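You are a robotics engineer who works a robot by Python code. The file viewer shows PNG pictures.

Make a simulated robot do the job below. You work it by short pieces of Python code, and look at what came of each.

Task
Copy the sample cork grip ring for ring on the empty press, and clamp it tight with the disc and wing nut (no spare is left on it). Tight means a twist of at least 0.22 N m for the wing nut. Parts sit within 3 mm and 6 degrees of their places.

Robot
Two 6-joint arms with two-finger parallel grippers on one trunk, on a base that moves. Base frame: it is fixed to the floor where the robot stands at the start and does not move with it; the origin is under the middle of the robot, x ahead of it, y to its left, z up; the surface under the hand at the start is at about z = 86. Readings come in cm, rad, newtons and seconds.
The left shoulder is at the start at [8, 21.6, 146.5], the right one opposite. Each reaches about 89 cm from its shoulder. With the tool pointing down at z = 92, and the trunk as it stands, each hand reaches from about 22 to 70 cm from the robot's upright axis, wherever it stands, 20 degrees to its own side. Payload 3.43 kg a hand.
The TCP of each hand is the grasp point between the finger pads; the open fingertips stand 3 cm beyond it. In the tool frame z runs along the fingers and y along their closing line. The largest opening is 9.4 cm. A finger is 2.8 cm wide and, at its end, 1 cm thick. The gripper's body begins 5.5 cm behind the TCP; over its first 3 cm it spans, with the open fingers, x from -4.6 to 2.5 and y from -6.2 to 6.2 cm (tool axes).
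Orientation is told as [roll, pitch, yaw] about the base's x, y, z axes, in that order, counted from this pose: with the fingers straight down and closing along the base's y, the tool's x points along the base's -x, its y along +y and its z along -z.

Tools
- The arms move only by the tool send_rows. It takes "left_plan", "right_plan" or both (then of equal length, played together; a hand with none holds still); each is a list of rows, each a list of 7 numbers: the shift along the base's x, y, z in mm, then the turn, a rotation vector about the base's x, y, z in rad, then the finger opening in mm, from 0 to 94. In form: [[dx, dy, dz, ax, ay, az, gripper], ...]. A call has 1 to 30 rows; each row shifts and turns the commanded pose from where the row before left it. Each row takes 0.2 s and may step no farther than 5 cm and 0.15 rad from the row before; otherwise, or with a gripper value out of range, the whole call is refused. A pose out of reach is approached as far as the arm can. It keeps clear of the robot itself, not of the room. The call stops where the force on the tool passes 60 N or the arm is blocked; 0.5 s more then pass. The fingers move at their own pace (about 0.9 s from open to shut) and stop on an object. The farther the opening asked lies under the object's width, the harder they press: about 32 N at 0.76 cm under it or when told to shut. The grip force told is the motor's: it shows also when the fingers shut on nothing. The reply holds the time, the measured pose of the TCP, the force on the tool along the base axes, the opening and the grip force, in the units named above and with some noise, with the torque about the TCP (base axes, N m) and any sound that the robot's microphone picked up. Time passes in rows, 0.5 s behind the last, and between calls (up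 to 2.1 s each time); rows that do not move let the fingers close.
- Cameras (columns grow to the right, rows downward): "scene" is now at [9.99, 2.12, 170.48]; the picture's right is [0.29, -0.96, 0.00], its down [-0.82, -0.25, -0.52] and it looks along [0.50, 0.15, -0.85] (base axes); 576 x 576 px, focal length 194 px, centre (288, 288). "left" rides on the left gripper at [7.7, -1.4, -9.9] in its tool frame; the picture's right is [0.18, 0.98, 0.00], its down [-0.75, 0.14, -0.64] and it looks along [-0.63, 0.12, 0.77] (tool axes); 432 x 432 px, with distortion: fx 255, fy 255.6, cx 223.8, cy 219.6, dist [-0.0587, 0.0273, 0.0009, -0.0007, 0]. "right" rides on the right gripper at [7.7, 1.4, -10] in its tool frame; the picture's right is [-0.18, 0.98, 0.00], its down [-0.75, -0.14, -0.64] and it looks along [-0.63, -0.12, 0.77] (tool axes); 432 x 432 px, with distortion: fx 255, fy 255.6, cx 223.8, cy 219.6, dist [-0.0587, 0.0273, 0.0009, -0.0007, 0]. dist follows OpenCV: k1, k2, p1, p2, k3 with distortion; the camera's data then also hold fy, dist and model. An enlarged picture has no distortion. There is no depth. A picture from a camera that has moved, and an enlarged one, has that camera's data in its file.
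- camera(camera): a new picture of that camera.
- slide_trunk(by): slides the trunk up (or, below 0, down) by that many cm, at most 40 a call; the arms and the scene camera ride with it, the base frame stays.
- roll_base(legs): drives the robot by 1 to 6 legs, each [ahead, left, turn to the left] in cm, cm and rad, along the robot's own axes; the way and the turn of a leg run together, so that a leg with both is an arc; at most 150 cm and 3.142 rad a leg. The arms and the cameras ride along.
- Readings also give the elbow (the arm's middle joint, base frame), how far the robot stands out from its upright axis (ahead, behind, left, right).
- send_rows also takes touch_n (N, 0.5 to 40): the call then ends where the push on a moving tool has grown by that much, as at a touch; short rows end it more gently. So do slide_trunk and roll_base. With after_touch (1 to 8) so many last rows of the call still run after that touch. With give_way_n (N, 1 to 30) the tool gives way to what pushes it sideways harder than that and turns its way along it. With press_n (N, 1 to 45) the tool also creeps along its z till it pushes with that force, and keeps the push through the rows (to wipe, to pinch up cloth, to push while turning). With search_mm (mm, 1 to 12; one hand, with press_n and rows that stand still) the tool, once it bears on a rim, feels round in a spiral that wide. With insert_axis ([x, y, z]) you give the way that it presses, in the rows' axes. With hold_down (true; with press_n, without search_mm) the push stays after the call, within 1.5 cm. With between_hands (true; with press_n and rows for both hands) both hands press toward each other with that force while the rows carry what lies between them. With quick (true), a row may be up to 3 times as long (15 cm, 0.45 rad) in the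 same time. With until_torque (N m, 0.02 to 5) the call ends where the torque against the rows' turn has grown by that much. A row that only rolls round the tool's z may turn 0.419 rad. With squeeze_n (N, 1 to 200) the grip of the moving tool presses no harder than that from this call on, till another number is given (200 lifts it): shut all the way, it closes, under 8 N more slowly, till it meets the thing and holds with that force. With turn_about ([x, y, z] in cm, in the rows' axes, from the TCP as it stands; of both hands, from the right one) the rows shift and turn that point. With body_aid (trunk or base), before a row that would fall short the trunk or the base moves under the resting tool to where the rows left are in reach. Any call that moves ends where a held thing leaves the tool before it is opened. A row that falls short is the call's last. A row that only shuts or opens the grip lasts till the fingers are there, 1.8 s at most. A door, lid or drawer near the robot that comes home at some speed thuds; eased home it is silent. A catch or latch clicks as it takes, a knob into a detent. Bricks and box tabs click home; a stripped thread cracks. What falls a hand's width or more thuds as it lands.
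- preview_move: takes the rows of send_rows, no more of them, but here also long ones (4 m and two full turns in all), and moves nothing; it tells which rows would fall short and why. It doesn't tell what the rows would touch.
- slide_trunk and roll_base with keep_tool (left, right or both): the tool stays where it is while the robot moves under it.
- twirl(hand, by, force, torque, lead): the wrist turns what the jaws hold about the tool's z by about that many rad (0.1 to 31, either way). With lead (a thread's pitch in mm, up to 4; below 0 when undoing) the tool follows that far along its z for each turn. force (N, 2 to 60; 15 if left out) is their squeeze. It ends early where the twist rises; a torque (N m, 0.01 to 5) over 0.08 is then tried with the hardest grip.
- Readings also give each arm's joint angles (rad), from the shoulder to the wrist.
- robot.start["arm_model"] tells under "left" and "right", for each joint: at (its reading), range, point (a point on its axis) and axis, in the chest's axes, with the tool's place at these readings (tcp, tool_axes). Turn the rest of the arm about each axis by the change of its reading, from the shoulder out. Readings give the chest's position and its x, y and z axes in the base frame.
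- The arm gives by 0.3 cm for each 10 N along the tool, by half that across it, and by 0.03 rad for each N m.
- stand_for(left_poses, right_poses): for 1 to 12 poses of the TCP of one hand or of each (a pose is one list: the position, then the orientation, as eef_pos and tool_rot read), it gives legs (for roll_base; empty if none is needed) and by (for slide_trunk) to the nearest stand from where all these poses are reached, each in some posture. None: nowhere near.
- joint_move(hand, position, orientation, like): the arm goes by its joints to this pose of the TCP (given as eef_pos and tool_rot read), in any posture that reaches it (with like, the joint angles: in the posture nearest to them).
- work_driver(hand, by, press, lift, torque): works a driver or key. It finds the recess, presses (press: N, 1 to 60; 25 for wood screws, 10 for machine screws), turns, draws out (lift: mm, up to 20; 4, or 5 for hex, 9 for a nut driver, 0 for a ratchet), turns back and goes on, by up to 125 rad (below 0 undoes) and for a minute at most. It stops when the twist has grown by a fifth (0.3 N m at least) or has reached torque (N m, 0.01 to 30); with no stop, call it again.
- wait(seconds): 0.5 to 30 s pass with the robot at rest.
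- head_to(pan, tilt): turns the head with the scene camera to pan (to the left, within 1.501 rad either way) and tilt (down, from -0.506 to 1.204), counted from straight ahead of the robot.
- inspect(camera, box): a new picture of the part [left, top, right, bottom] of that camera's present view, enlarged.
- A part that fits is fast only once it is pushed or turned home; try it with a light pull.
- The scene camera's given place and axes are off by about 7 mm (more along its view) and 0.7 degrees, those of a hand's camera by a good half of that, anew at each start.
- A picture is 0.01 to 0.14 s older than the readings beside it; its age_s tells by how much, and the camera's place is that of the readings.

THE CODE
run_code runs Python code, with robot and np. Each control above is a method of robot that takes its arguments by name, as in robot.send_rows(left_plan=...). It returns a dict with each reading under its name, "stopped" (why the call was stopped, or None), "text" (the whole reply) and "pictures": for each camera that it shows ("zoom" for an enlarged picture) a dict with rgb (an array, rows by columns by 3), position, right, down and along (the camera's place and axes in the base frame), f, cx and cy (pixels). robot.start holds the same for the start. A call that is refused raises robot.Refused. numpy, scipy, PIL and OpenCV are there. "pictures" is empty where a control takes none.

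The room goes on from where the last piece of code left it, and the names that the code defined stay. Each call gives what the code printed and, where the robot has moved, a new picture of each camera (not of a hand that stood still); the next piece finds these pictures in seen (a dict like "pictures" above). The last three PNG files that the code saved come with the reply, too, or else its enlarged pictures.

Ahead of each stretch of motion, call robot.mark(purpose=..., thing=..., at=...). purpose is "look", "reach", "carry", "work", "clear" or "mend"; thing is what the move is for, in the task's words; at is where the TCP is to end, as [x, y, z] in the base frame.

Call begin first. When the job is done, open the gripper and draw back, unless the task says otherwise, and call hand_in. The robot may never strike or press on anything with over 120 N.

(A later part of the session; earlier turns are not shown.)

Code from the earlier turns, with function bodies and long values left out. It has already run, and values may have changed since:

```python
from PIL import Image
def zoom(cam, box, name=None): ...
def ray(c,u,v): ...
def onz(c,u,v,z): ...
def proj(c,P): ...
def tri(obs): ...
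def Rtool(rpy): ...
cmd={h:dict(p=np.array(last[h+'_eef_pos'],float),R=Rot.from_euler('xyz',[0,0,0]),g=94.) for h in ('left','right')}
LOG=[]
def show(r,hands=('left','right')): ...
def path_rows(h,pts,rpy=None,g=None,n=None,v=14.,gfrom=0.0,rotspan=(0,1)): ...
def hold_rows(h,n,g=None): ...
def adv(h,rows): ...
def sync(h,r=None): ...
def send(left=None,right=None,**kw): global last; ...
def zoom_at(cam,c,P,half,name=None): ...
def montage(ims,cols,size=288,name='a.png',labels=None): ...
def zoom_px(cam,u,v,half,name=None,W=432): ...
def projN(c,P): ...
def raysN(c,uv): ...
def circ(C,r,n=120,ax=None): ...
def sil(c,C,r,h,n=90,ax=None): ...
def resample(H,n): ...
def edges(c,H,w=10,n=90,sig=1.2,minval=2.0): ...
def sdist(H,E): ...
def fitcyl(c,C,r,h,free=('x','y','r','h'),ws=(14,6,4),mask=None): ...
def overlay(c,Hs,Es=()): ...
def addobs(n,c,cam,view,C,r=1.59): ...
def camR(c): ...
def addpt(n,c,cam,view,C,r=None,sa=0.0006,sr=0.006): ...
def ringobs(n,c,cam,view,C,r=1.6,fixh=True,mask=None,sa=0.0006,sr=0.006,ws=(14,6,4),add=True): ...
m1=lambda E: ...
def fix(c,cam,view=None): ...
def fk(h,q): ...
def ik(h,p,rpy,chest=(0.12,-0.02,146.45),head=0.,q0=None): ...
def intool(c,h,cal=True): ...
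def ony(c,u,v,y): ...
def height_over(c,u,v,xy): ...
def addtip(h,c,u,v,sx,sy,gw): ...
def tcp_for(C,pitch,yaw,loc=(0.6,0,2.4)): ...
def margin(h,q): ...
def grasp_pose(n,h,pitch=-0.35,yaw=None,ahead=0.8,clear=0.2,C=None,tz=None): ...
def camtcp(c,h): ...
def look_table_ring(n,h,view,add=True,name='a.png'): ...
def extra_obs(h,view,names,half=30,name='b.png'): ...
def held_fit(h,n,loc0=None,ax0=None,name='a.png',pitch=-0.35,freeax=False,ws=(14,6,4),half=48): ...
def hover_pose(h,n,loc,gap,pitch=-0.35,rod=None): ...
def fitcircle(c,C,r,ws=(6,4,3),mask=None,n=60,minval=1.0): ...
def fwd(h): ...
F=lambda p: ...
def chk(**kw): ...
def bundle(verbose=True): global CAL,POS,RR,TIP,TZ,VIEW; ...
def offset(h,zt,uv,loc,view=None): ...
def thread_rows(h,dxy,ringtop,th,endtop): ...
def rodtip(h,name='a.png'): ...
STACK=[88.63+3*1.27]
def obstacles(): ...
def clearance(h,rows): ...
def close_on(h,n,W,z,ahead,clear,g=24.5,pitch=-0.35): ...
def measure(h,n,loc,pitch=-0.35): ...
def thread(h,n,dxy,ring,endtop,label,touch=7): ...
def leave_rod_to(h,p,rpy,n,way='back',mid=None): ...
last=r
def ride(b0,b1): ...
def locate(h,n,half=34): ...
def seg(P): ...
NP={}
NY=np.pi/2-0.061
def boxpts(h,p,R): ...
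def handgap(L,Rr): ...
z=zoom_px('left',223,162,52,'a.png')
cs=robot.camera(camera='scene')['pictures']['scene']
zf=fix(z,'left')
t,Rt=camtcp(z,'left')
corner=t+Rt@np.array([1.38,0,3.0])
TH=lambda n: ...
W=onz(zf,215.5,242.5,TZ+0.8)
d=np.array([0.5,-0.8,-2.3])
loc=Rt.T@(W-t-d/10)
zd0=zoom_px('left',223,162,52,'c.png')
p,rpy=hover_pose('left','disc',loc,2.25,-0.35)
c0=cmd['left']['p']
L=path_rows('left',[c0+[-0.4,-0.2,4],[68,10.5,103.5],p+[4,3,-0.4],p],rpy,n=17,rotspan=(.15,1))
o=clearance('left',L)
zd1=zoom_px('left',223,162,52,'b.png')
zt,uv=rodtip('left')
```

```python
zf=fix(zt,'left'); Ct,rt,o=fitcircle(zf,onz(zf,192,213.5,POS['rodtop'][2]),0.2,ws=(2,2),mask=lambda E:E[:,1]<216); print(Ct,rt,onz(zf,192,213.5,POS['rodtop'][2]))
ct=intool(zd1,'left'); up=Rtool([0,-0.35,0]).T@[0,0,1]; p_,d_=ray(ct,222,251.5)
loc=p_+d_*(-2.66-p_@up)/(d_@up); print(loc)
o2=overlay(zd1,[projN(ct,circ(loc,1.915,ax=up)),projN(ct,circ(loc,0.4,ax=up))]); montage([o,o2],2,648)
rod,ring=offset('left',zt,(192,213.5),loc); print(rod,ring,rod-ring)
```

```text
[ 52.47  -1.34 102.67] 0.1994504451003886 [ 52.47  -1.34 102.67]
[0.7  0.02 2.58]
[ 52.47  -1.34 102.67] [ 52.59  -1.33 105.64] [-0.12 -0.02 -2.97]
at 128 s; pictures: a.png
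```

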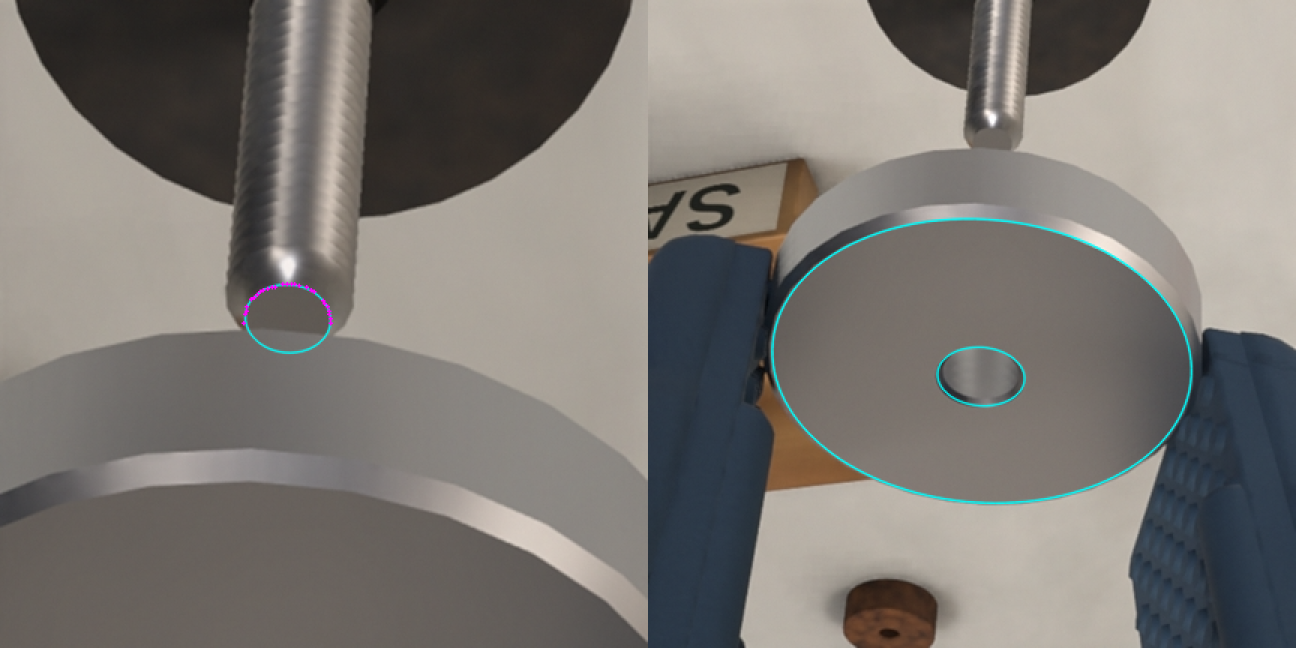

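```python
r=thread('left','disc',(-0.09,-0.02),ring,101.05,"disc",touch=8)
```

```text
t 131.0 stopped None chest [15.26, -0.04, 146.45]
left pos [52.47, -1.12, 103.75] rot [0.003, -0.353, -0.505] F [0.9, -0.9, -0.6] T [-0.03, -0.05, -0.02] w 3.85 gf 28.2 | cmd [ 52.3   -1.09 103.75]
camtcp [ 52.51  -1.17 103.66] ring top [ 52.73  -1.26 101.  ]
at 131 s; pictures: scene, left, a.png
```

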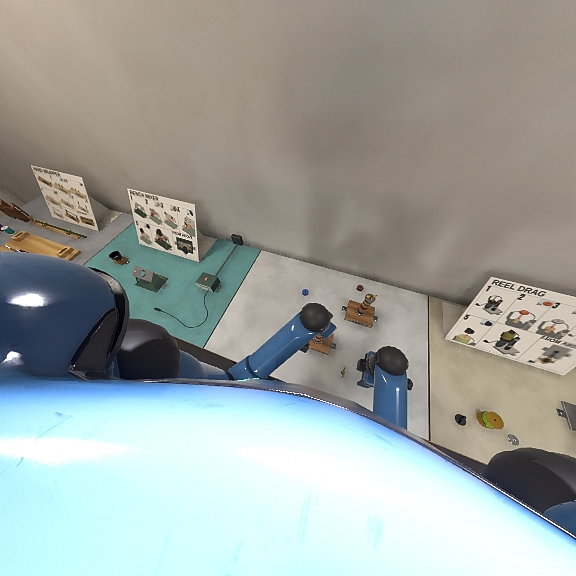

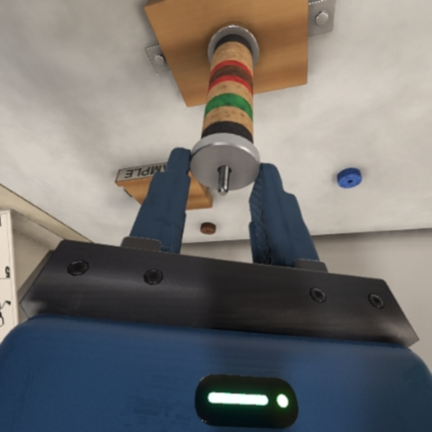

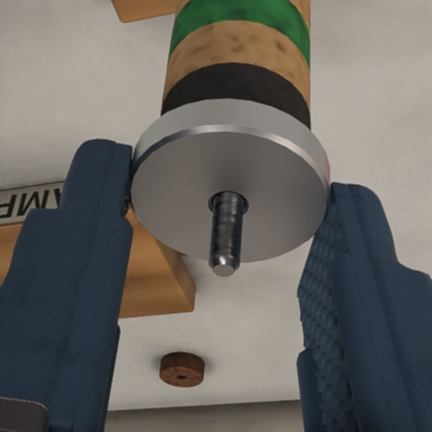

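```python
STACK[0]+=0.8
c0=cmd['left']['p']; cmd['left']['g']=62; tg=np.array([59,16,104.5])
L=[[0,0,0,0,0,0,62]]+path_rows('left',[c0+[0,0,2],c0+[0.6,1.8,4],tg],[0,-0.7,-0.78],n=9,rotspan=(.25,1))
chk(left=L); o=clearance('left',L); assert o.min()>0.8
print(robot.stand_for(right_poses=[[52.6,-1.2,107.8,0,0,NY],[52.6,-1.2,104.5,0,0,-1.5],[42.86,-13.7,89.6,0,0,NY]])['text'])
robot.mark(purpose="clear",thing="disc",at=F(tg))
r=send(left=L)
b0=np.array(r['robot x, y, heading'])
cs=robot.camera(camera='scene')['pictures']['scene']; _=zoom_at('scene',fix(cs,'scene'),[52.6,-1.2,95],20,'c.png')
```

```text
preview: every row is in reach
clearance fingers [ 1.4  1.4  1.9  1.8  1.8  2.2  4.5  6.8  9.1 10.6] 
 body [ 6.3  6.6  7.6  9.3 10.3 10.4 11.1 12.4 14.  15.1] 
 cam [ 8.6  8.9  9.8 11.4 12.4 12.7 13.8 15.5 17.3 18.5]
legs: [[-22.5, 7.5, 0.0]]
by: 0.0
t 133.9 stopped None chest [15.23, -0.03, 146.45]
left pos [59.24, 15.98, 104.5] rot [0.0, -0.703, -0.779] F [0.8, 0.7, 0.0] T [-0.01, -0.02, 0.0] w 6.15 gf 0.2 | cmd [ 59.   16.  104.5]
at 134 s; pictures: scene, left, c.png
```

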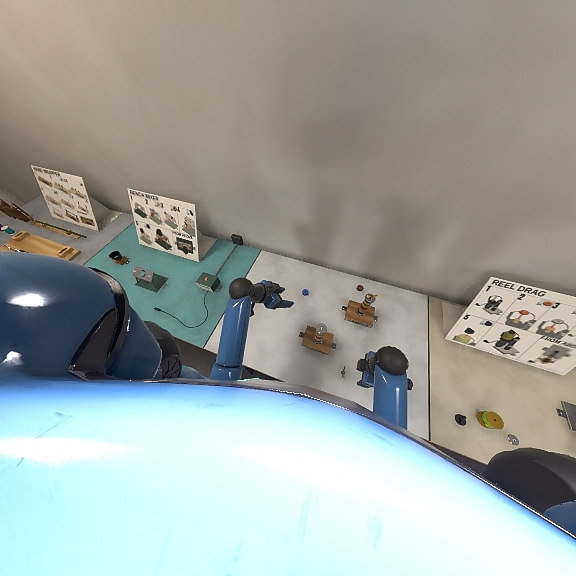

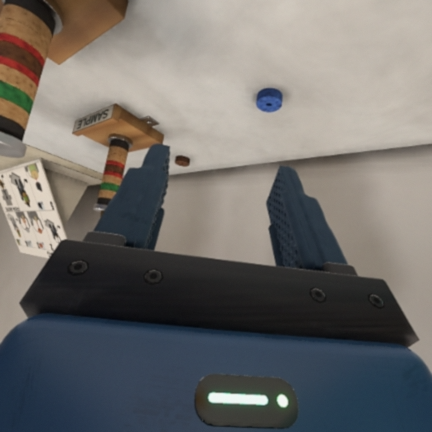

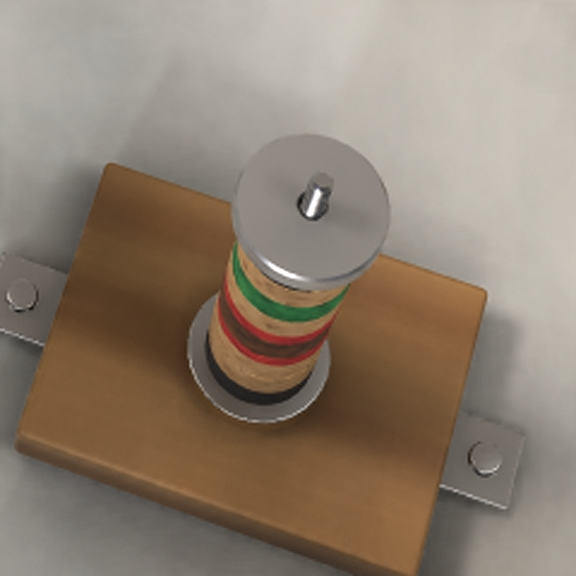

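```python
robot.mark(purpose="reach",thing="wing nut (stand for turning it upright on the rod)",at=F(cmd['right']['p']))
r=robot.roll_base(legs=[[-23,0,0]],keep_tool='right'); last=r; LOG.append(r); print(r['text'])
for h in cmd:
    sync(h); c=robot.camera(camera=h)['pictures'][h]; print(h,camtcp(c,h)[0])
cr=robot.camera(camera='right')['pictures']['right']; zn=zoom_at('right',fix(cr,'right'),NP['hole'],36,'a.png'); print(projN(fix(zn,'right'),NP['hole']))
cl=robot.camera(camera='left')['pictures']['left']; zl=zoom_at('left',fix(cl,'left'),[52.6,-1.2,96],65,'b.png')
```

```text
time: 139.1
left_eef_pos: [35.96, 15.99, 104.47]
left_tool_rot: [0.003, -0.702, -0.779]
left_force: [0.2, 0.0, -0.3]
left_torque: [-0.01, 0.0, 0.0]
left_grip_width: 6.15
left_gripper_force: 0.0
left_joint angles: [0.136, -0.197, 0.0, 2.201, 0.538, -1.534, -0.805]
left_elbow: [-3.79, 21.11, 110.43]
right_eef_pos: [42.41, -19.31, 95.91]
right_tool_rot: [0.0, 0.0, 1.513]
right_force: [-0.2, -0.9, -0.4]
right_torque: [0.0, 0.0, -0.03]
right_grip_width: 6.03
right_gripper_force: 0.0
right_joint angles: [-0.052, 0.206, 0.0, 1.632, 0.002, -1.838, -1.461]
right_elbow: [10.68, -21.02, 111.83]
trunk travel left (down, up): [-79.6, 4.4]
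robot x, y, heading: [-7.93, -0.08, 0.002]
stands out: [55.5, 37.8, 30.8, 30.5]
chest position: [-8.17, -0.12, 146.46]
chest axes: [[1.0, 0.0001, 0.0], [-0.0001, 1.0, 0.0], [0.0, 0.0, 1.0]]
head pan, tilt: [0.295, 1.021]
left [ 35.88  16.   104.44]
right [ 42.47 -19.26  95.92]
[[218.29 217.67]]
at 139 s; pictures: scene, left, a.png, b.png
```

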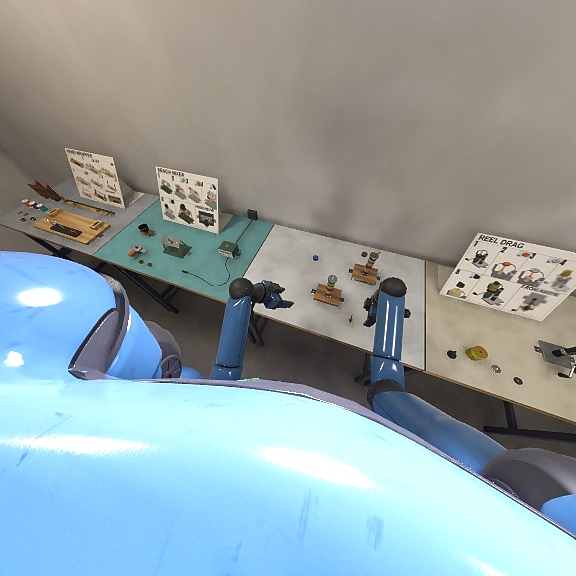

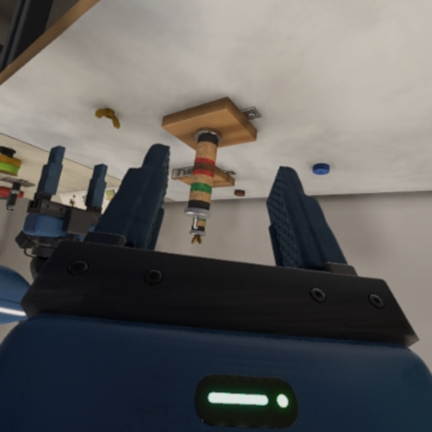

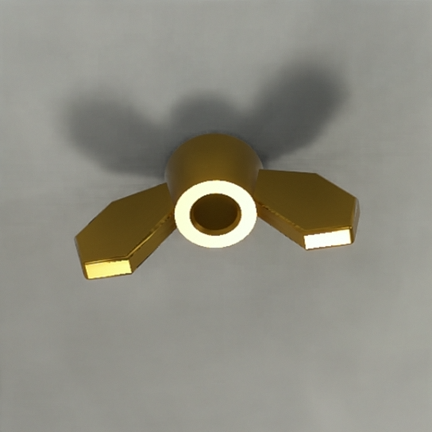

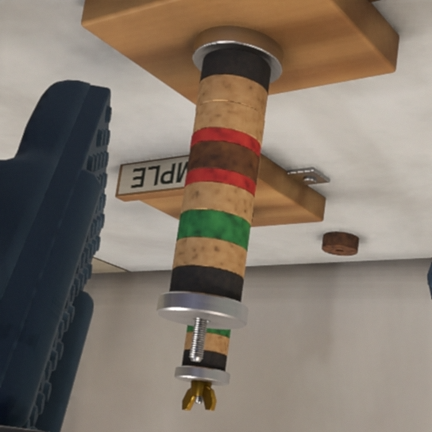

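```python
Cn=onz(fix(zn,'right'),215.5,214,86.92); print(Cn)
a_=onz(fix(zn,'right'),108,269,88.0); b_=onz(fix(zn,'right'),327,239,88.0); print(np.degrees(np.arctan2(*(a_-b_)[1::-1])))
p=np.array([Cn[0],Cn[1],TZ+3.6])
Rr=path_rows('right',[p+[0,-0.4,3],p],[0,0,NY],n=6)
chk(right=Rr); o=clearance('right',Rr)
robot.mark(purpose="reach",thing="wing nut",at=F(p))
r=send(right=Rr)
zn=zoom_px('right',216,190,52,'a.png'); t,Rt=camtcp(zn,'right'); print(t, projN(intool(zn,'right'),[0,0,t[2]-86.92]))
```

```text
[ 42.88 -13.76  86.92]
-3.881365999223512
preview: every row is in reach
clearance fingers [11.1  9.1  6.9  5.7  5.3  5.3] 
 body [10.2  8.2  6.2  5.4  5.1  5.1] 
 cam [20.2 18.3 16.6 15.3 13.9 13.4]
t 140.7 stopped None chest [-8.13, -0.11, 146.46]
right pos [42.96, -13.7, 89.52] rot [0.0, 0.0, 1.513] F [0.2, 0.6, -0.8] T [0.0, 0.0, 0.02] w 6.03 gf 0.0 | cmd [ 42.88 -13.76  89.51]
[ 43.01 -13.74  89.46] [[224.83 215.52]]
at 141 s; pictures: scene, right, a.png
```

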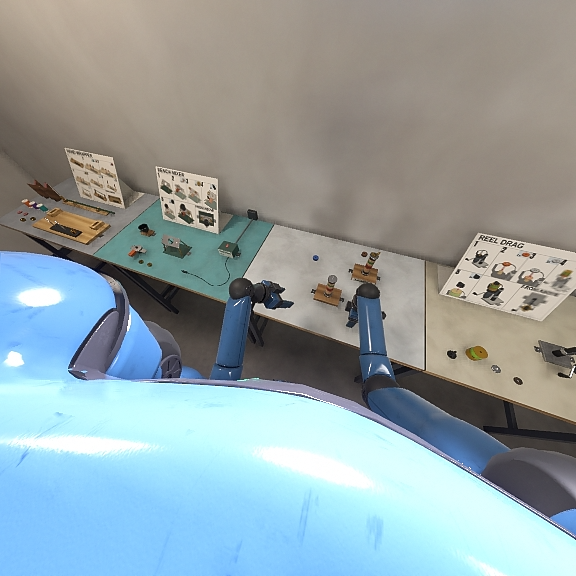

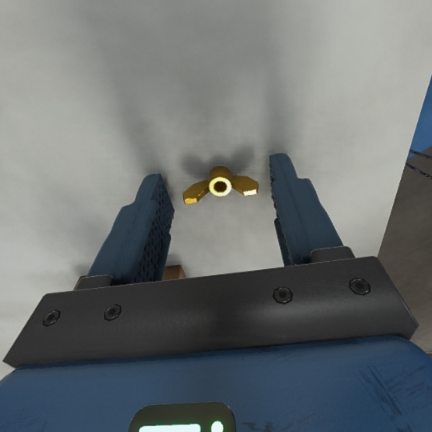

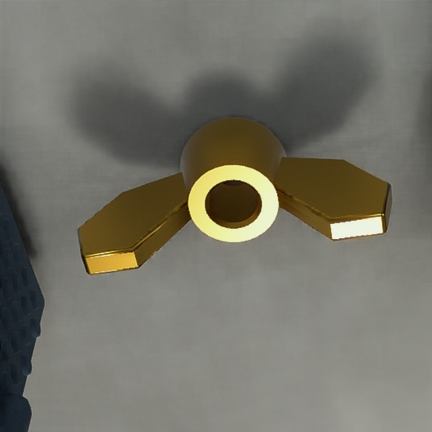

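```python
print('flat spacing',np.linalg.norm(a_-b_))
ct=intool(zn,'right')
for zz in (2.45,2.55,2.65):
    C=onz(ct,233.3,203.3,zz); a=onz(ct,111.5,263,zz-1.09); b=onz(ct,358,227.5,zz-1.09)
    print(zz,C,(a+b)/2,np.linalg.norm(a-b),np.degrees(np.arctan2((b-a)[0],(b-a)[1])),'hub r',np.linalg.norm(onz(ct,188.5,207,zz)-onz(ct,278.5,200,zz))/2, 'bottom front',onz(ct,228,115.5,zz+1.0)-C)
```

```text
flat spacing 3.2373135099989776
2.45 [0.23 0.16 2.45] [0.27 0.18 1.36] 3.2398524476497785 -0.3796743497695595 hub r 0.6224075844208524 bottom front [0.81 0.07 1.  ]
2.55 [0.17 0.15 2.55] [0.2  0.17 1.46] 3.2685857667320697 -0.379674349769568 hub r 0.627440966371625 bottom front [0.83 0.07 1.  ]
2.65 [0.11 0.14 2.65] [0.13 0.15 1.56] 3.297319085814361 -0.3796743497695454 hub r 0.6324743483223979 bottom front [0.84 0.07 1.  ]
at 141 s; pictures: none, as the robot has not moved
```

```python
d=Rt@np.array([0.18,0.15,0])*10
robot.mark(purpose="reach",thing="wing nut",at=F(cmd['right']['p']+d/10))
r=send(right=[F(d)+[0,0,0,52],[0,0,0,0,0,0,35]])
zn0=zoom_px('right',216,190,52,'c.png')
assert 4.0<r['right_grip_width']<4.6
c0=cmd['right']['p']; p=np.array([52.6,-1.2,POS['rodtop'][2]+1.5+3.6])
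Rr=path_rows('right',[c0+[0.1,0.1,4],p+[-4,-5,-0.7],p],[0,0,3.1],n=17,rotspan=(0.03,1))
chk(right=Rr); o=clearance('right',Rr); assert o.min()>1.3
print(handgap(hold_rows('left',17),Rr))
```

```text
t 141.6 stopped None chest [-8.14, -0.12, 146.46]
right pos [42.79, -13.76, 89.56] rot [0.0, 0.0, 1.513] F [-0.1, 0.2, 1.2] T [0.0, 0.0, -0.04] w 4.14 gf 28.3 | cmd [ 42.72 -13.93  89.51]
preview: right hand would fall short: row 10 (row 10: joint 5 at its end (1 is at the shoulder); short by 1.7 cm and 0.087 rad; another posture of the arm reaches the last pose; with body_aid the robot looks for a place from which the rows are in reach)
Traceback (most recent call last):
  File "code72", line 9, in <module>
    chk(right=Rr); o=clearance('right',Rr); assert o.min()>1.3
    ~~~^^^^^^^^^^
  File "code27", line 9, in chk
    assert t.startswith('every row')
           ~~~~~~~~~~~~^^^^^^^^^^^^^
AssertionError
at 142 s; pictures: scene, right, c.png
```

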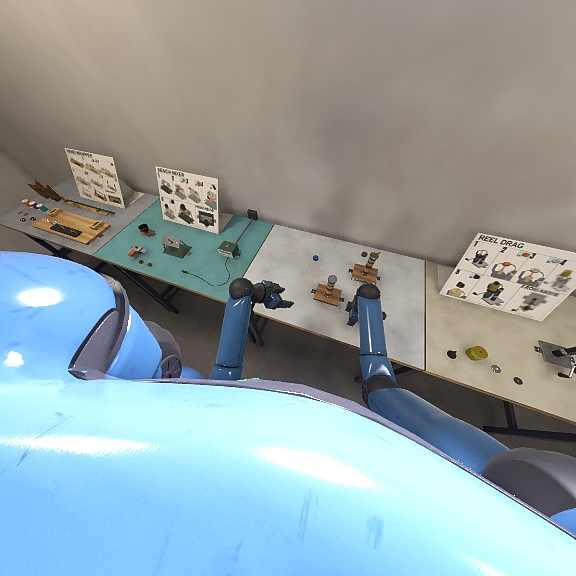

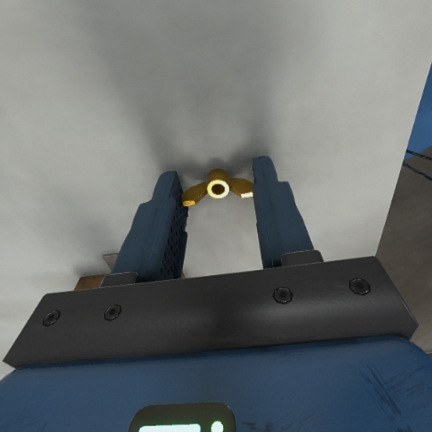

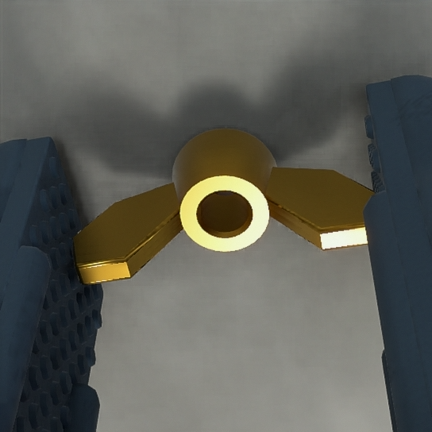

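```python
Rr=path_rows('right',[c0+[0.5,0.05,3],[49.5,-11,100],p+[-0.1,-4.5,-1.0],p],[0,0,3.1],n=17,rotspan=(0.03,1))
chk(right=Rr); o=clearance('right',Rr); assert o.min()>1.0
assert handgap(hold_rows('left',17),Rr)>4
robot.mark(purpose="carry",thing="wing nut to the press rod",at=F(p))
r=send(right=Rr)
zn1=zoom_px('right',216,190,52,'c.png'); zt,uv=rodtip('right'); print(camtcp(zt,'right')[0])
cl=robot.camera(camera='left')['pictures']['left']; zl=zoom_at('left',fix(cl,'left'),[52.6,-1.2,103.3],30,'b.png')
```

```text
preview: every row is in reach
clearance fingers [5.5 5.4 5.2 5.2 5.3 5.6 6.4 5.4 4.1 2.6 1.6 1.1 0.9 1.2 1.6 1.9 2.3] 
 body [ 5.3  5.2  5.   4.8  4.6  4.4  3.7  3.4  3.5  4.6  6.4  8.   9.1  9.7
 10.1 10.2 10.3] 
 cam [13.6 13.9 14.4 15.  14.2 13.1 12.  11.4 11.3 11.2 11.4 11.8 12.2 12.2
 12.4 12.5 12.5]
Traceback (most recent call last):
  File "code73", line 3, in <module>
    chk(right=Rr); o=clearance('right',Rr); assert o.min()>1.0
                                                   ^^^^^^^^^^^
AssertionError
at 142 s; pictures: scene
```

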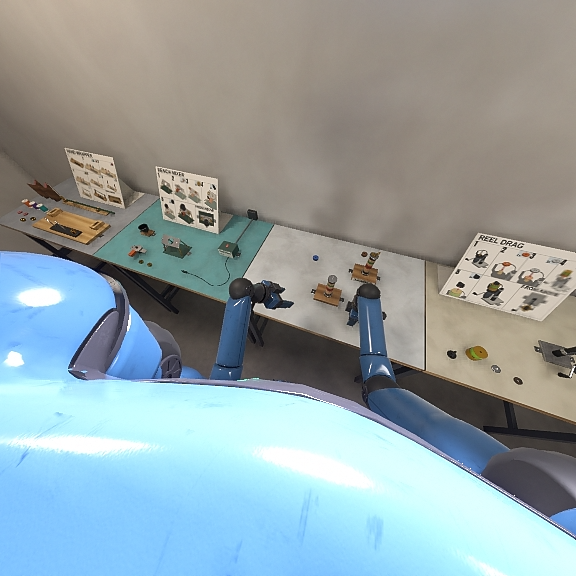

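```python
Rr=path_rows('right',[c0+[0.5,0.05,3],[50,-11,100.5],p+[0.1,-5,-0.5],p],[0,0,3.1],n=17,rotspan=(0.03,1))
chk(right=Rr); o=clearance('right',Rr); assert o.min()>1.0
assert handgap(hold_rows('left',17),Rr)>4
robot.mark(purpose="carry",thing="wing nut to the press rod",at=F(p))
r=send(right=Rr)
zn1=zoom_px('right',216,190,52,'c.png'); zt,uv=rodtip('right'); print(camtcp(zt,'right')[0])
cl=robot.camera(camera='left')['pictures']['left']; zl=zoom_at('left',fix(cl,'left'),[52.6,-1.2,103.3],30,'b.png')
```

```text
preview: every row is in reach
clearance fingers [5.5 5.4 5.2 5.2 5.3 5.7 6.6 5.5 4.2 2.8 2.3 1.8 1.5 1.5 1.7 1.9 2.3] 
 body [ 5.3  5.2  5.   4.7  4.6  4.4  3.8  3.6  3.7  5.   7.   8.8  9.7 10.
 10.2 10.3 10.3] 
 cam [13.6 13.9 14.4 15.  14.1 13.1 12.1 11.6 11.3 11.3 11.9 12.7 12.7 12.6
 12.5 12.6 12.5]
hand gap [17.5 17.6 18.  18.5 18.9 19.2 19.7 20.  20.3 20.4 20.4 19.3 18.  16.8
 15.8 15.1 14.9]
t 145.4 stopped None chest [-8.14, -0.11, 146.46]
right pos [52.62, -1.23, 107.91] rot [0.001, -0.005, 3.094] F [0.4, -0.3, 0.2] T [0.04, -0.02, 0.05] w 4.14 gf 27.8 | cmd [ 52.6   -1.2  107.77]
tip radius 0.199
[ 52.66  -1.23 108.  ]
at 145 s; pictures: scene, right, c.png, a.png, b.png
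```

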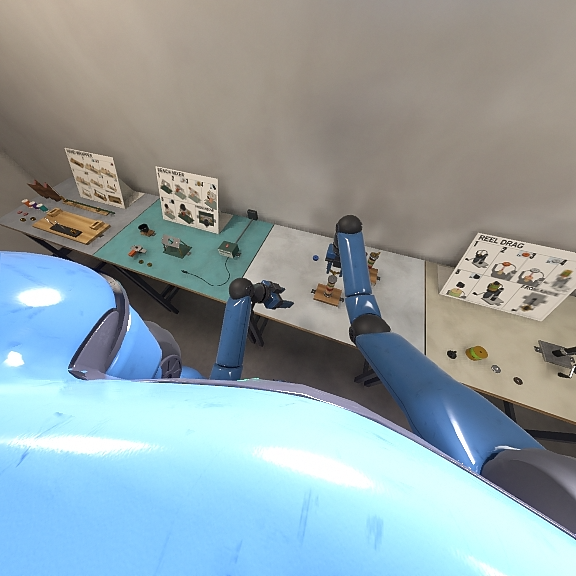

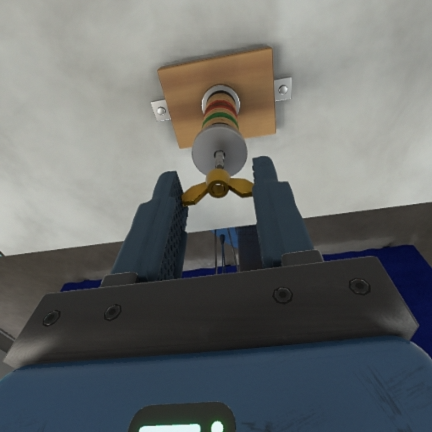

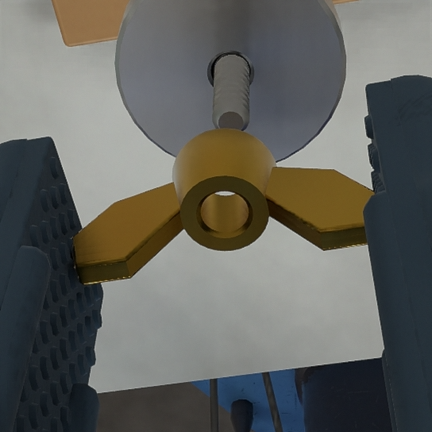

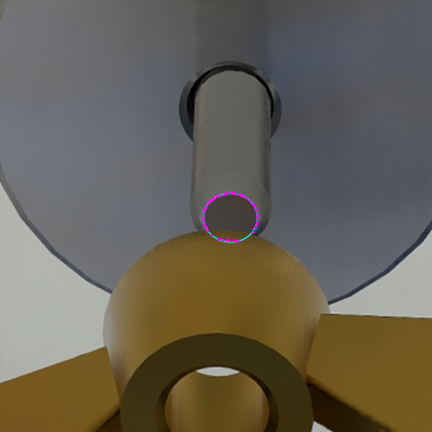

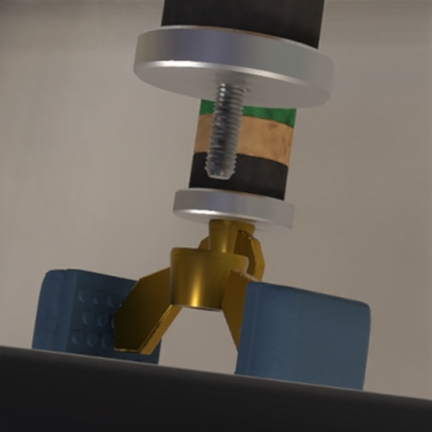

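```python
loc=onz(intool(zn1,'right'),224.7,213.3,2.58); print(loc)
rod,ring=offset('right',zt,uv,loc+[0,0,1.0]); print(rod,ring,rod-ring)
zf=fix(zl,'left')
def near(c,u,v,P):
    p_,d_=ray(c,u,v); t=((P[:2]-p_[:2])@d_[:2])/(d_[:2]@d_[:2]); return p_+t*d_
a=near(zf,219,177.5,POS['rodtop']); b=near(zf,210,252.5,POS['rodtop']); print(a,b,a-b)
print('disc top',near(zf,231,85,POS['rodtop']))
Image.fromarray(zl['rgb'][140:330,120:310]).resize((950,950),Image.BICUBIC).save('a.png')
```

```text
[ 0.01 -0.    2.58]
[ 52.59  -1.27 102.67] [ 52.65  -1.23 104.42] [-0.06 -0.04 -1.75]
[ 52.53  -1.24 102.61] [ 52.55  -1.22 104.12] [-0.02 -0.02 -1.51]
disc top [ 52.52  -1.26 100.72]
at 145 s; pictures: a.png
```

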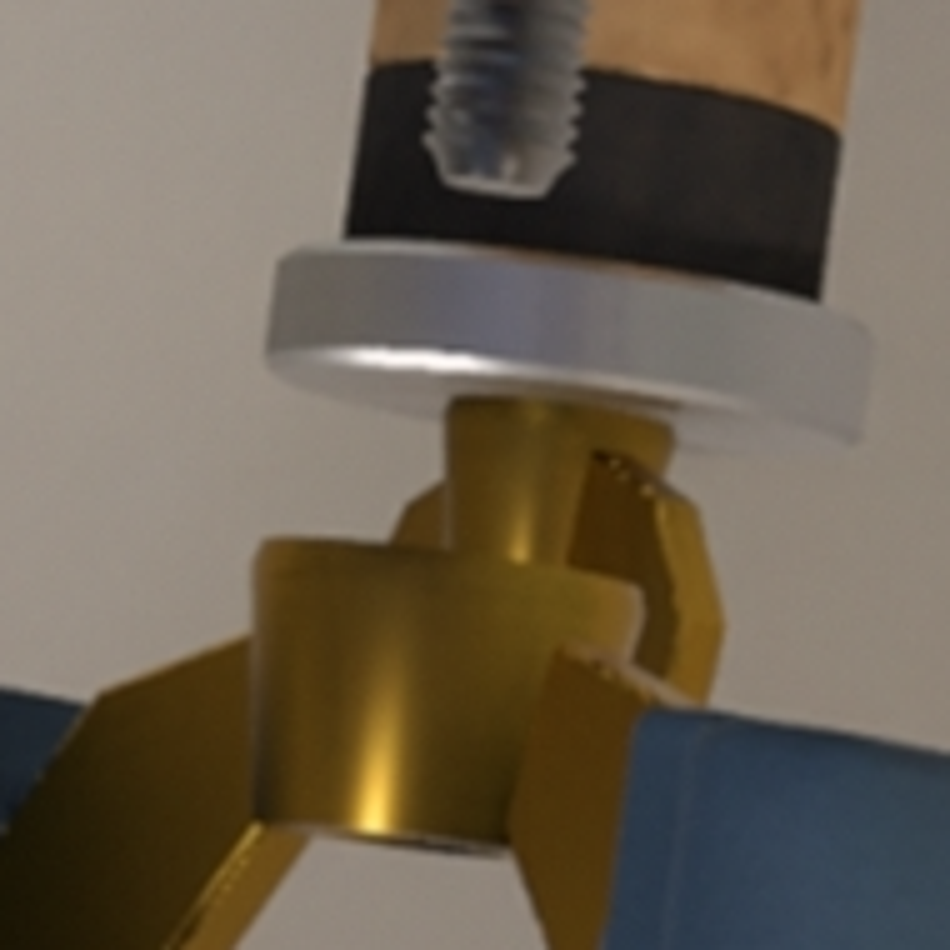

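```python
g=35
rows=[[-0.2,-0.2,-5,0,0,0,g],[-0.1,-0.1,-5,0,0,0,g],[0,0,-3.5,0,0,0,g]]+[[0,0,-1.5,0,0,0,g]]*8
robot.mark(purpose="carry",thing="wing nut onto the rod's tip",at=[52.57,-1.23,105.9])
r=send(right=rows,touch_n=4)
def nutviews():
    a=zoom_px('right',216,190,52,'c.png'); b=zoom_at('left',fix(cl,'left'),[52.6,-1.2,102.6],30,'b.png'); print('camtcp',camtcp(a,'right')[0]); return a,b
za,zb=nutviews(); print(r['text'])
```

```text
t 147.9 stopped None chest [-8.12, -0.11, 146.46]
right pos [52.53, -1.3, 105.33] rot [-0.001, -0.006, 3.103] F [-0.1, 0.6, 0.5] T [0.02, 0.03, -0.01] w 4.14 gf 28.2 | cmd [ 52.57  -1.23 105.22]
camtcp [ 52.63  -1.22 105.25]
time: 147.9
left_eef_pos: [35.99, 16.0, 104.45]
left_tool_rot: [0.001, -0.702, -0.779]
left_force: [0.8, 0.6, 0.1]
left_torque: [0.0, 0.01, 0.0]
left_grip_width: 6.15
left_gripper_force: 0.0
left_joint angles: [0.136, -0.197, 0.0, 2.201, 0.538, -1.534, -0.805]
left_elbow: [-3.59, 21.29, 110.3]
right_eef_pos: [52.53, -1.3, 105.33]
right_tool_rot: [-0.001, -0.006, 3.103]
right_force: [-0.1, 0.6, 0.5]
right_torque: [0.02, 0.03, -0.01]
right_grip_width: 4.14
right_gripper_force: 28.2
right_joint angles: [-0.367, 0.658, 0.0, 1.21, 0.002, -1.873, -2.735]
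right_elbow: [23.26, -12.67, 120.25]
right joints allow a turn about the tool's z of: [5.585, -0.175]
trunk travel left (down, up): [-79.6, 4.4]
robot x, y, heading: [-7.93, -0.08, 0.002]
stands out: [71.2, 37.8, 30.8, 30.6]
chest position: [-8.12, -0.11, 146.46]
chest axes: [[1.0, 0.0001, -0.0003], [-0.0001, 1.0, -0.0001], [0.0003, 0.0001, 1.0]]
head pan, tilt: [0.295, 1.021]
at 148 s; pictures: scene, right, c.png, b.png
```

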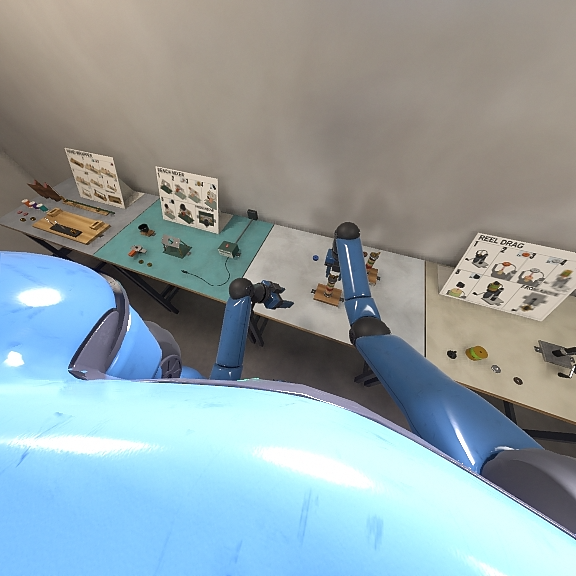

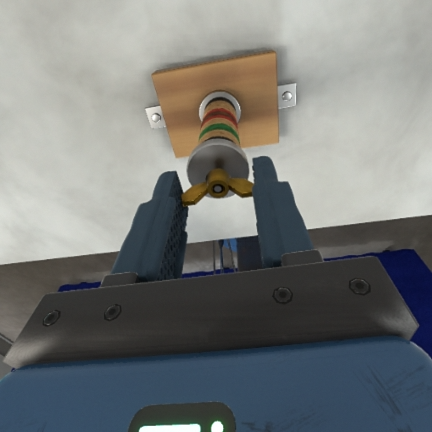

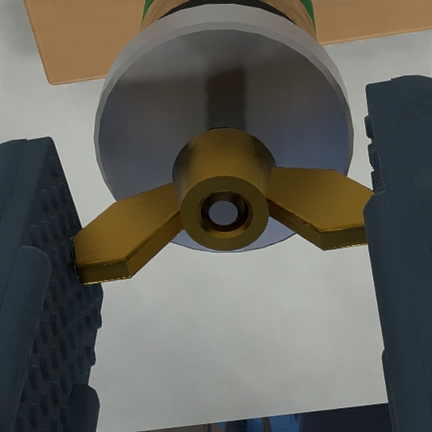

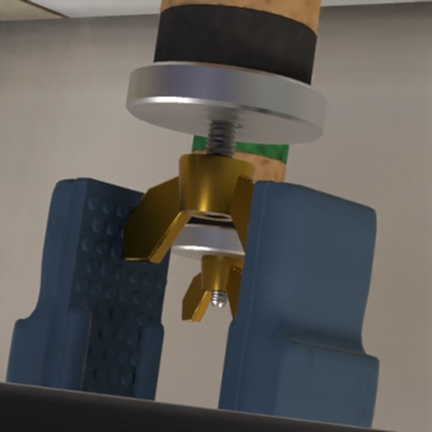

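```python
rows=[[0,0,-1.3,0,0,0,g]]*8
robot.mark(purpose="carry",thing="wing nut down to the thread",at=[52.57,-1.23,104.7])
r=send(right=rows,touch_n=4)
za,zb=nutviews(); print([l for l in r['text'].split('\n') if 'sound' in l or 'heard' in l])
```

```text
t 149.2 stopped stopped in row 4 (right hand): the force on the tool changed by as much as was asked; the commanded pose now lies on the row's line, as far along as the tool got chest [-8.15, -0.11, 146.46]
right pos [52.6, -1.26, 105.07] rot [-0.001, -0.006, 3.103] F [0.0, -0.5, 0.5] T [-0.04, 0.06, 0.02] w 4.14 gf 28.6 | cmd [ 52.6   -1.26 105.07]
camtcp [ 52.68  -1.24 104.95]
[]
at 149 s; pictures: scene, c.png, b.png
```

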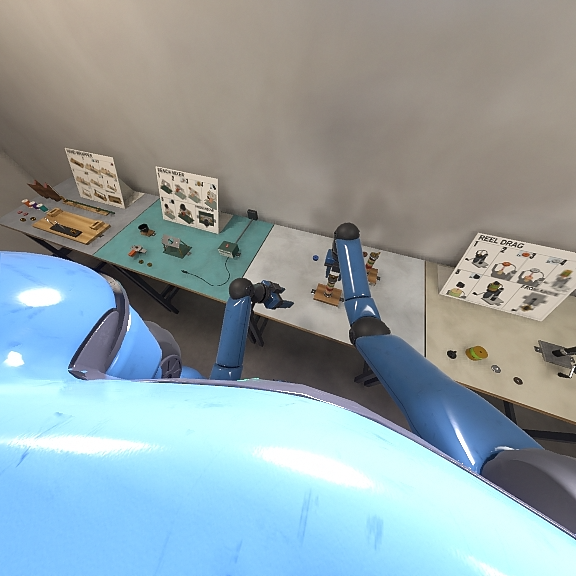

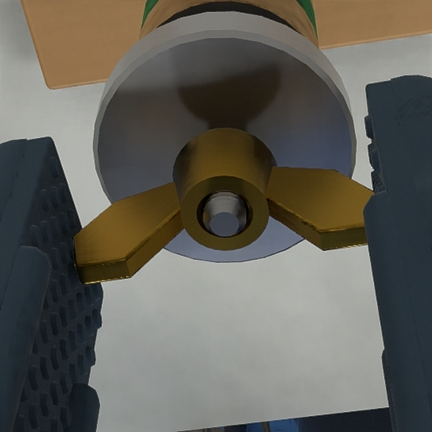

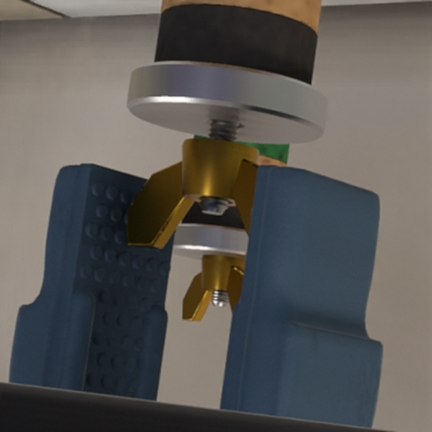

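```python
rows=[[0,0,0,0,0,-a,g] for a in [0.15,0.3]+[0.39]*12+[0.25]]
robot.mark(purpose="work",thing="wing nut (start it on the thread)",at=[52.6,-1.25,104.95])
r=send(right=rows,press_n=4,until_torque=0.2)
za,zb=nutviews(); print(r['text'])
```

```text
t 153.4 stopped None chest [-8.2, -0.07, 146.46]
right pos [52.7, -1.26, 104.88] rot [0.0, -0.002, -2.28] F [0.3, -0.1, 2.8] T [-0.01, 0.0, 0.04] w 4.14 gf 28.0 | cmd [ 52.6   -1.26 105.07]
camtcp [ 52.69  -1.2  104.87]
time: 153.4
left_eef_pos: [35.94, 16.03, 104.47]
left_tool_rot: [0.001, -0.702, -0.779]
left_force: [0.3, -0.7, -0.4]
left_torque: [0.03, 0.02, 0.0]
left_grip_width: 6.15
left_gripper_force: 0.2
left_joint angles: [0.136, -0.197, 0.0, 2.201, 0.538, -1.534, -0.805]
left_elbow: [-3.47, 21.2, 110.01]
right_eef_pos: [52.7, -1.26, 104.88]
right_tool_rot: [0.0, -0.002, -2.28]
right_force: [0.3, -0.1, 2.8]
right_torque: [-0.01, 0.0, 0.04]
right_grip_width: 4.14
right_gripper_force: 28.0
right_joint angles: [-0.367, 0.654, 0.0, 1.204, 0.002, -1.859, 2.649]
right_elbow: [23.18, -12.63, 119.76]
right joints allow a turn about the tool's z of: [0.349, -5.585]
trunk travel left (down, up): [-79.6, 4.4]
robot x, y, heading: [-7.93, -0.08, 0.002]
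stands out: [69.5, 37.8, 30.9, 30.5]
chest position: [-8.2, -0.07, 146.46]
chest axes: [[1.0, 0.0001, 0.0003], [-0.0001, 1.0, -0.0004], [-0.0003, 0.0004, 1.0]]
head pan, tilt: [0.295, 1.021]
at 153 s; pictures: scene, right, c.png, b.png
```

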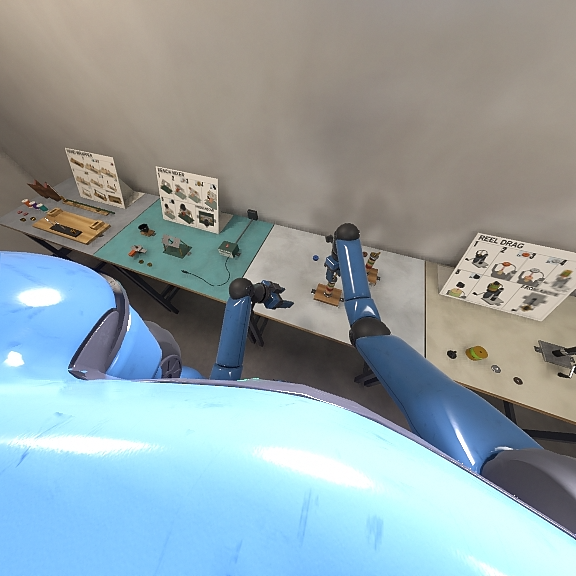

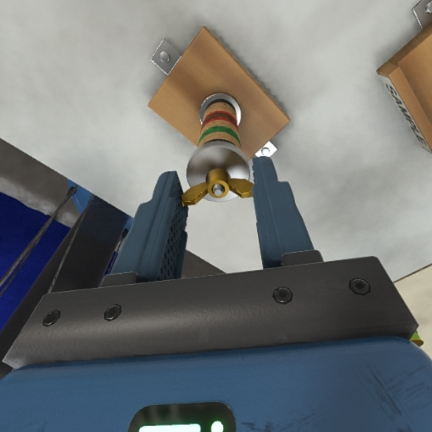

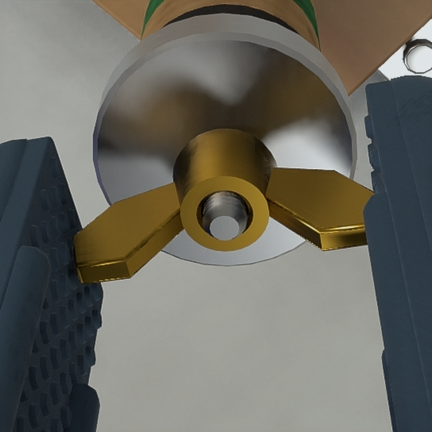

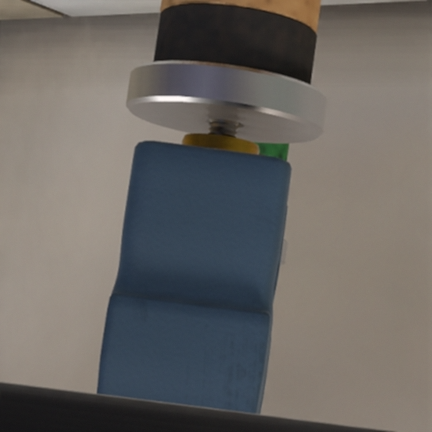

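```python
sync('right')
PROF=np.array([0.2,0.38,0.4,0.4,0.4,0.4,0.4,0.38,0.2]); PROF*=np.pi/PROF.sum()
def cycle():
    rows=[[0,0,0,0,0,0,56]]+[[0,0,0,0,0,float(a),56] for a in PROF]+[[0,0,0,0,0,0,35]]+[[0,0,-0.5*float(a)/np.pi,0,0,-float(a),35] for a in PROF]
    return send(right=rows,until_torque=0.15)
robot.mark(purpose="work",thing="wing nut (run it down)",at=[52.65,-1.25,104.55])
for i in range(2):
    r=cycle()
    if r['stopped'] or not 4.0<r['right_grip_width']<4.4: break
za,zb=nutviews()
```

```text
t 158.8 stopped None chest [-8.22, -0.11, 146.46]
right pos [52.49, -1.17, 104.72] rot [-0.001, -0.001, -2.287] F [-3.8, -1.0, 1.2] T [-0.02, -0.05, 0.04] w 4.14 gf 28.7 | cmd [ 52.7   -1.26 104.83]
t 164.5 stopped None chest [-8.21, -0.13, 146.46]
right pos [52.48, -1.31, 104.58] rot [0.003, -0.002, -2.282] F [-2.8, 0.1, 0.8] T [-0.02, 0.01, 0.05] w 4.14 gf 28.6 | cmd [ 52.7   -1.26 104.78]
camtcp [ 52.66  -1.3  104.51]
at 164 s; pictures: scene, right, c.png, b.png
```

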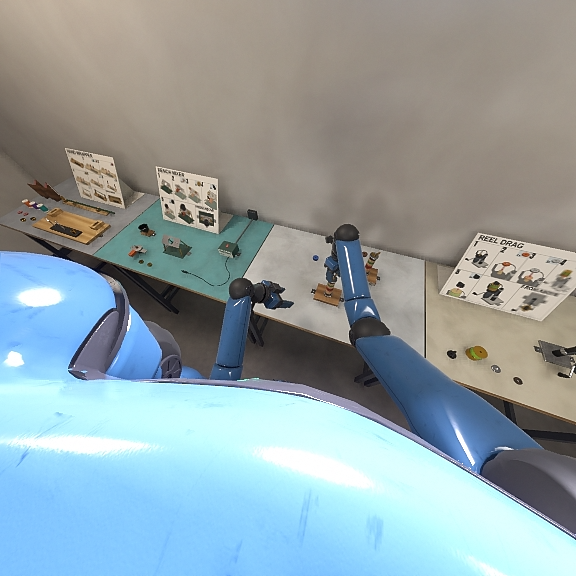

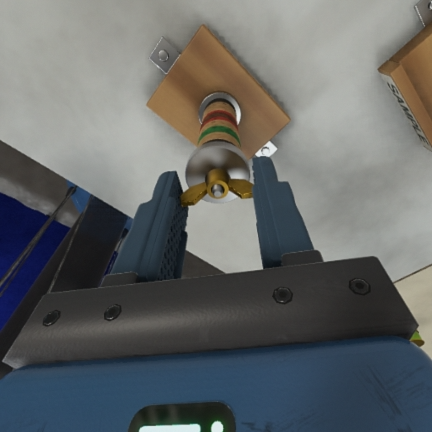

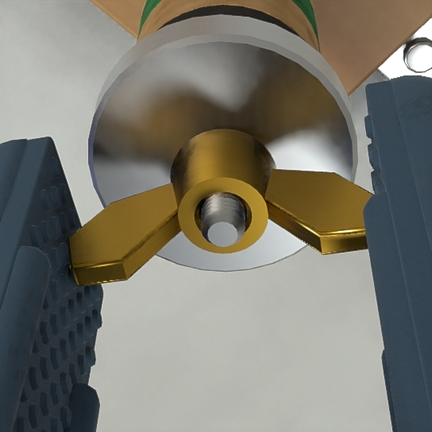

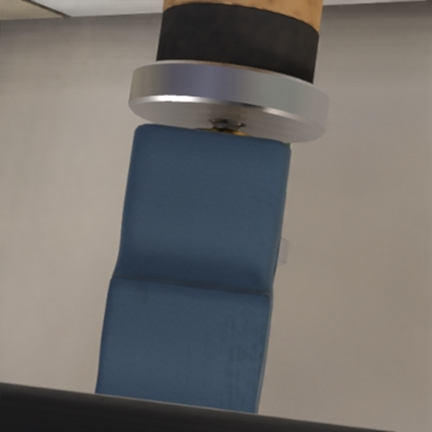

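```python
def cycle(adj=(0,0,0),prof=PROF,tq=0.15):
    adj=np.array(adj,float)
    rows=[[0,0,0,0,0,0,56]]+[[float(x) for x in adj*a/np.pi]+[0,0,float(a),56] for a in PROF]+[[0,0,0,0,0,0,35]]+[[0,0,-0.5*float(a)/np.pi,0,0,-float(a),35] for a in prof]
    return send(right=rows,until_torque=tq)
for i in range(3):
    r=cycle((-0.4,0,0.7) if i==0 else (0,0,0.2))
    if r['stopped'] or not 4.0<r['right_grip_width']<4.4: break
za,zb=nutviews()
```

```text
t 170.1 stopped None chest [-8.18, -0.12, 146.47]
right pos [52.6, -1.22, 104.77] rot [-0.003, 0.0, -2.282] F [-1.4, 1.2, 3.6] T [-0.02, 0.02, 0.05] w 4.14 gf 28.9 | cmd [ 52.66  -1.26 104.8 ]
t 175.8 stopped None chest [-8.21, -0.13, 146.46]
right pos [52.5, -1.27, 104.66] rot [0.002, -0.004, -2.282] F [-3.3, -0.2, 1.6] T [-0.03, -0.02, 0.04] w 4.14 gf 27.9 | cmd [ 52.66  -1.26 104.77]
t 181.5 stopped None chest [-8.14, -0.11, 146.46]
right pos [52.5, -1.29, 104.51] rot [0.002, -0.004, -2.282] F [-1.2, 0.2, 1.0] T [-0.01, 0.03, 0.05] w 4.15 gf 28.1 | cmd [ 52.66  -1.26 104.74]
camtcp [ 52.7   -1.22 104.45]
at 181 s; pictures: scene, c.png, b.png
```

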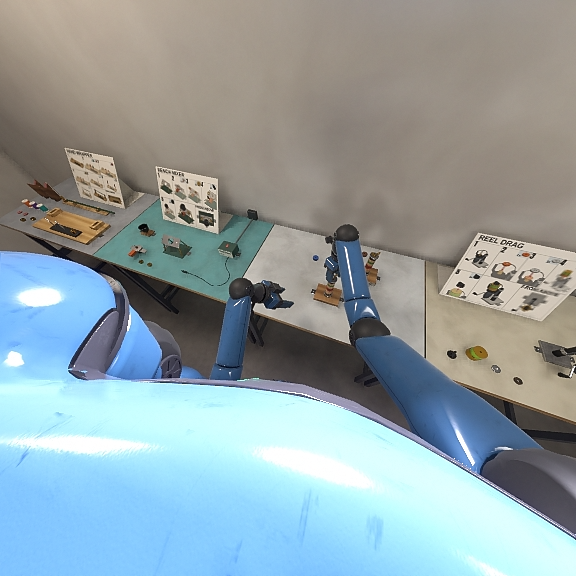

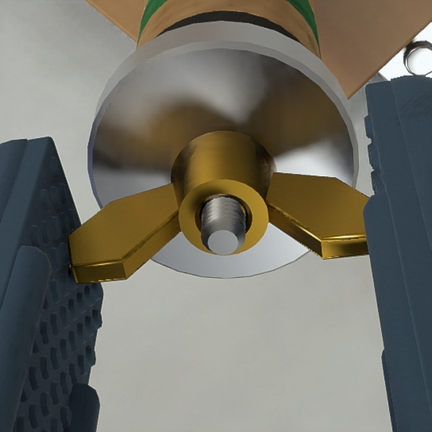

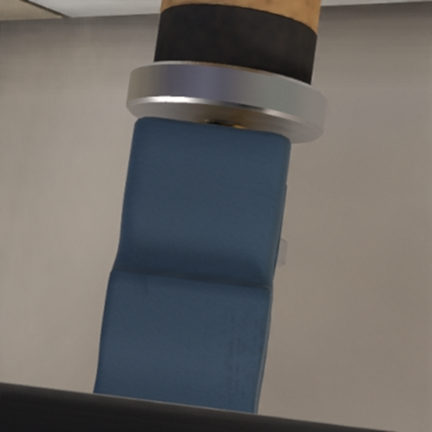

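```python
SLOW=np.ones(16)*np.pi/16
robot.mark(purpose="work",thing="wing nut (seat it on the disc)",at=[52.55,-1.27,104.5])
for i in range(3):
    r=cycle((0,0,0.4),SLOW,0.2)
    if r['stopped'] or not 4.0<r['right_grip_width']<4.4 or r['right_torque'][2]>0.11: break
za,zb=nutviews(); print(r['text'])
```

```text
t 188.5 stopped None chest [-8.15, -0.12, 146.46]
right pos [52.52, -1.29, 104.51] rot [-0.003, -0.003, -2.281] F [-2.2, 0.8, 0.5] T [0.01, 0.03, 0.05] w 4.15 gf 28.3 | cmd [ 52.66  -1.26 104.73]
t 195.5 stopped None chest [-8.12, 0.11, 146.41]
right pos [52.64, -1.23, 104.45] rot [-0.002, 0.0, -2.285] F [-3.0, 2.3, 0.3] T [0.04, -0.06, 0.05] w 4.15 gf 28.5 | cmd [ 52.66  -1.26 104.72]
t 201.7 stopped stopped in row 23 (right hand): the torque grew by the amount asked; the commanded pose is now the measured one chest [-8.12, 0.0, 146.4]
right pos [52.51, -1.34, 104.58] rot [0.001, -0.001, -1.097] F [0.1, -0.1, 0.7] T [-0.08, 0.06, -0.3] w 4.14 gf 28.6 | cmd [ 52.51  -1.34 104.58]
camtcp [ 52.73  -1.2  104.53]
time: 201.7
left_eef_pos: [35.98, 15.99, 104.46]
left_tool_rot: [-0.001, -0.702, -0.78]
left_force: [0.0, 0.9, -0.3]
left_torque: [0.01, 0.0, -0.03]
left_grip_width: 6.15
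left_gripper_force: 0.0
left_joint angles: [0.136, -0.197, 0.0, 2.201, 0.538, -1.534, -0.805]
left_elbow: [-3.45, 21.1, 110.21]
right_eef_pos: [52.51, -1.34, 104.58]
right_tool_rot: [0.001, -0.001, -1.097]
right_force: [0.1, -0.1, 0.7]
right_torque: [-0.08, 0.06, -0.3]
right_grip_width: 4.14
right_gripper_force: 28.6
right_joint angles: [-0.368, 0.651, 0.0, 1.203, -0.002, -1.85, 1.464]
right_elbow: [22.77, -12.4, 119.86]
right joints allow a turn about the tool's z of: [1.396, -4.363]
trunk travel left (down, up): [-79.6, 4.4]
robot x, y, heading: [-7.93, -0.08, 0.002]
stands out: [66.1, 37.8, 30.8, 30.6]
chest position: [-8.12, 0.0, 146.4]
chest axes: [[1.0, 0.0, -0.0001], [0.0, 1.0, 0.0], [0.0001, 0.0, 1.0]]
head pan, tilt: [0.295, 1.021]
stopped in row 23 (right hand): the torque grew by the amount asked; the commanded pose is now the measured one
at 202 s; pictures: scene, right, c.png, b.png
```

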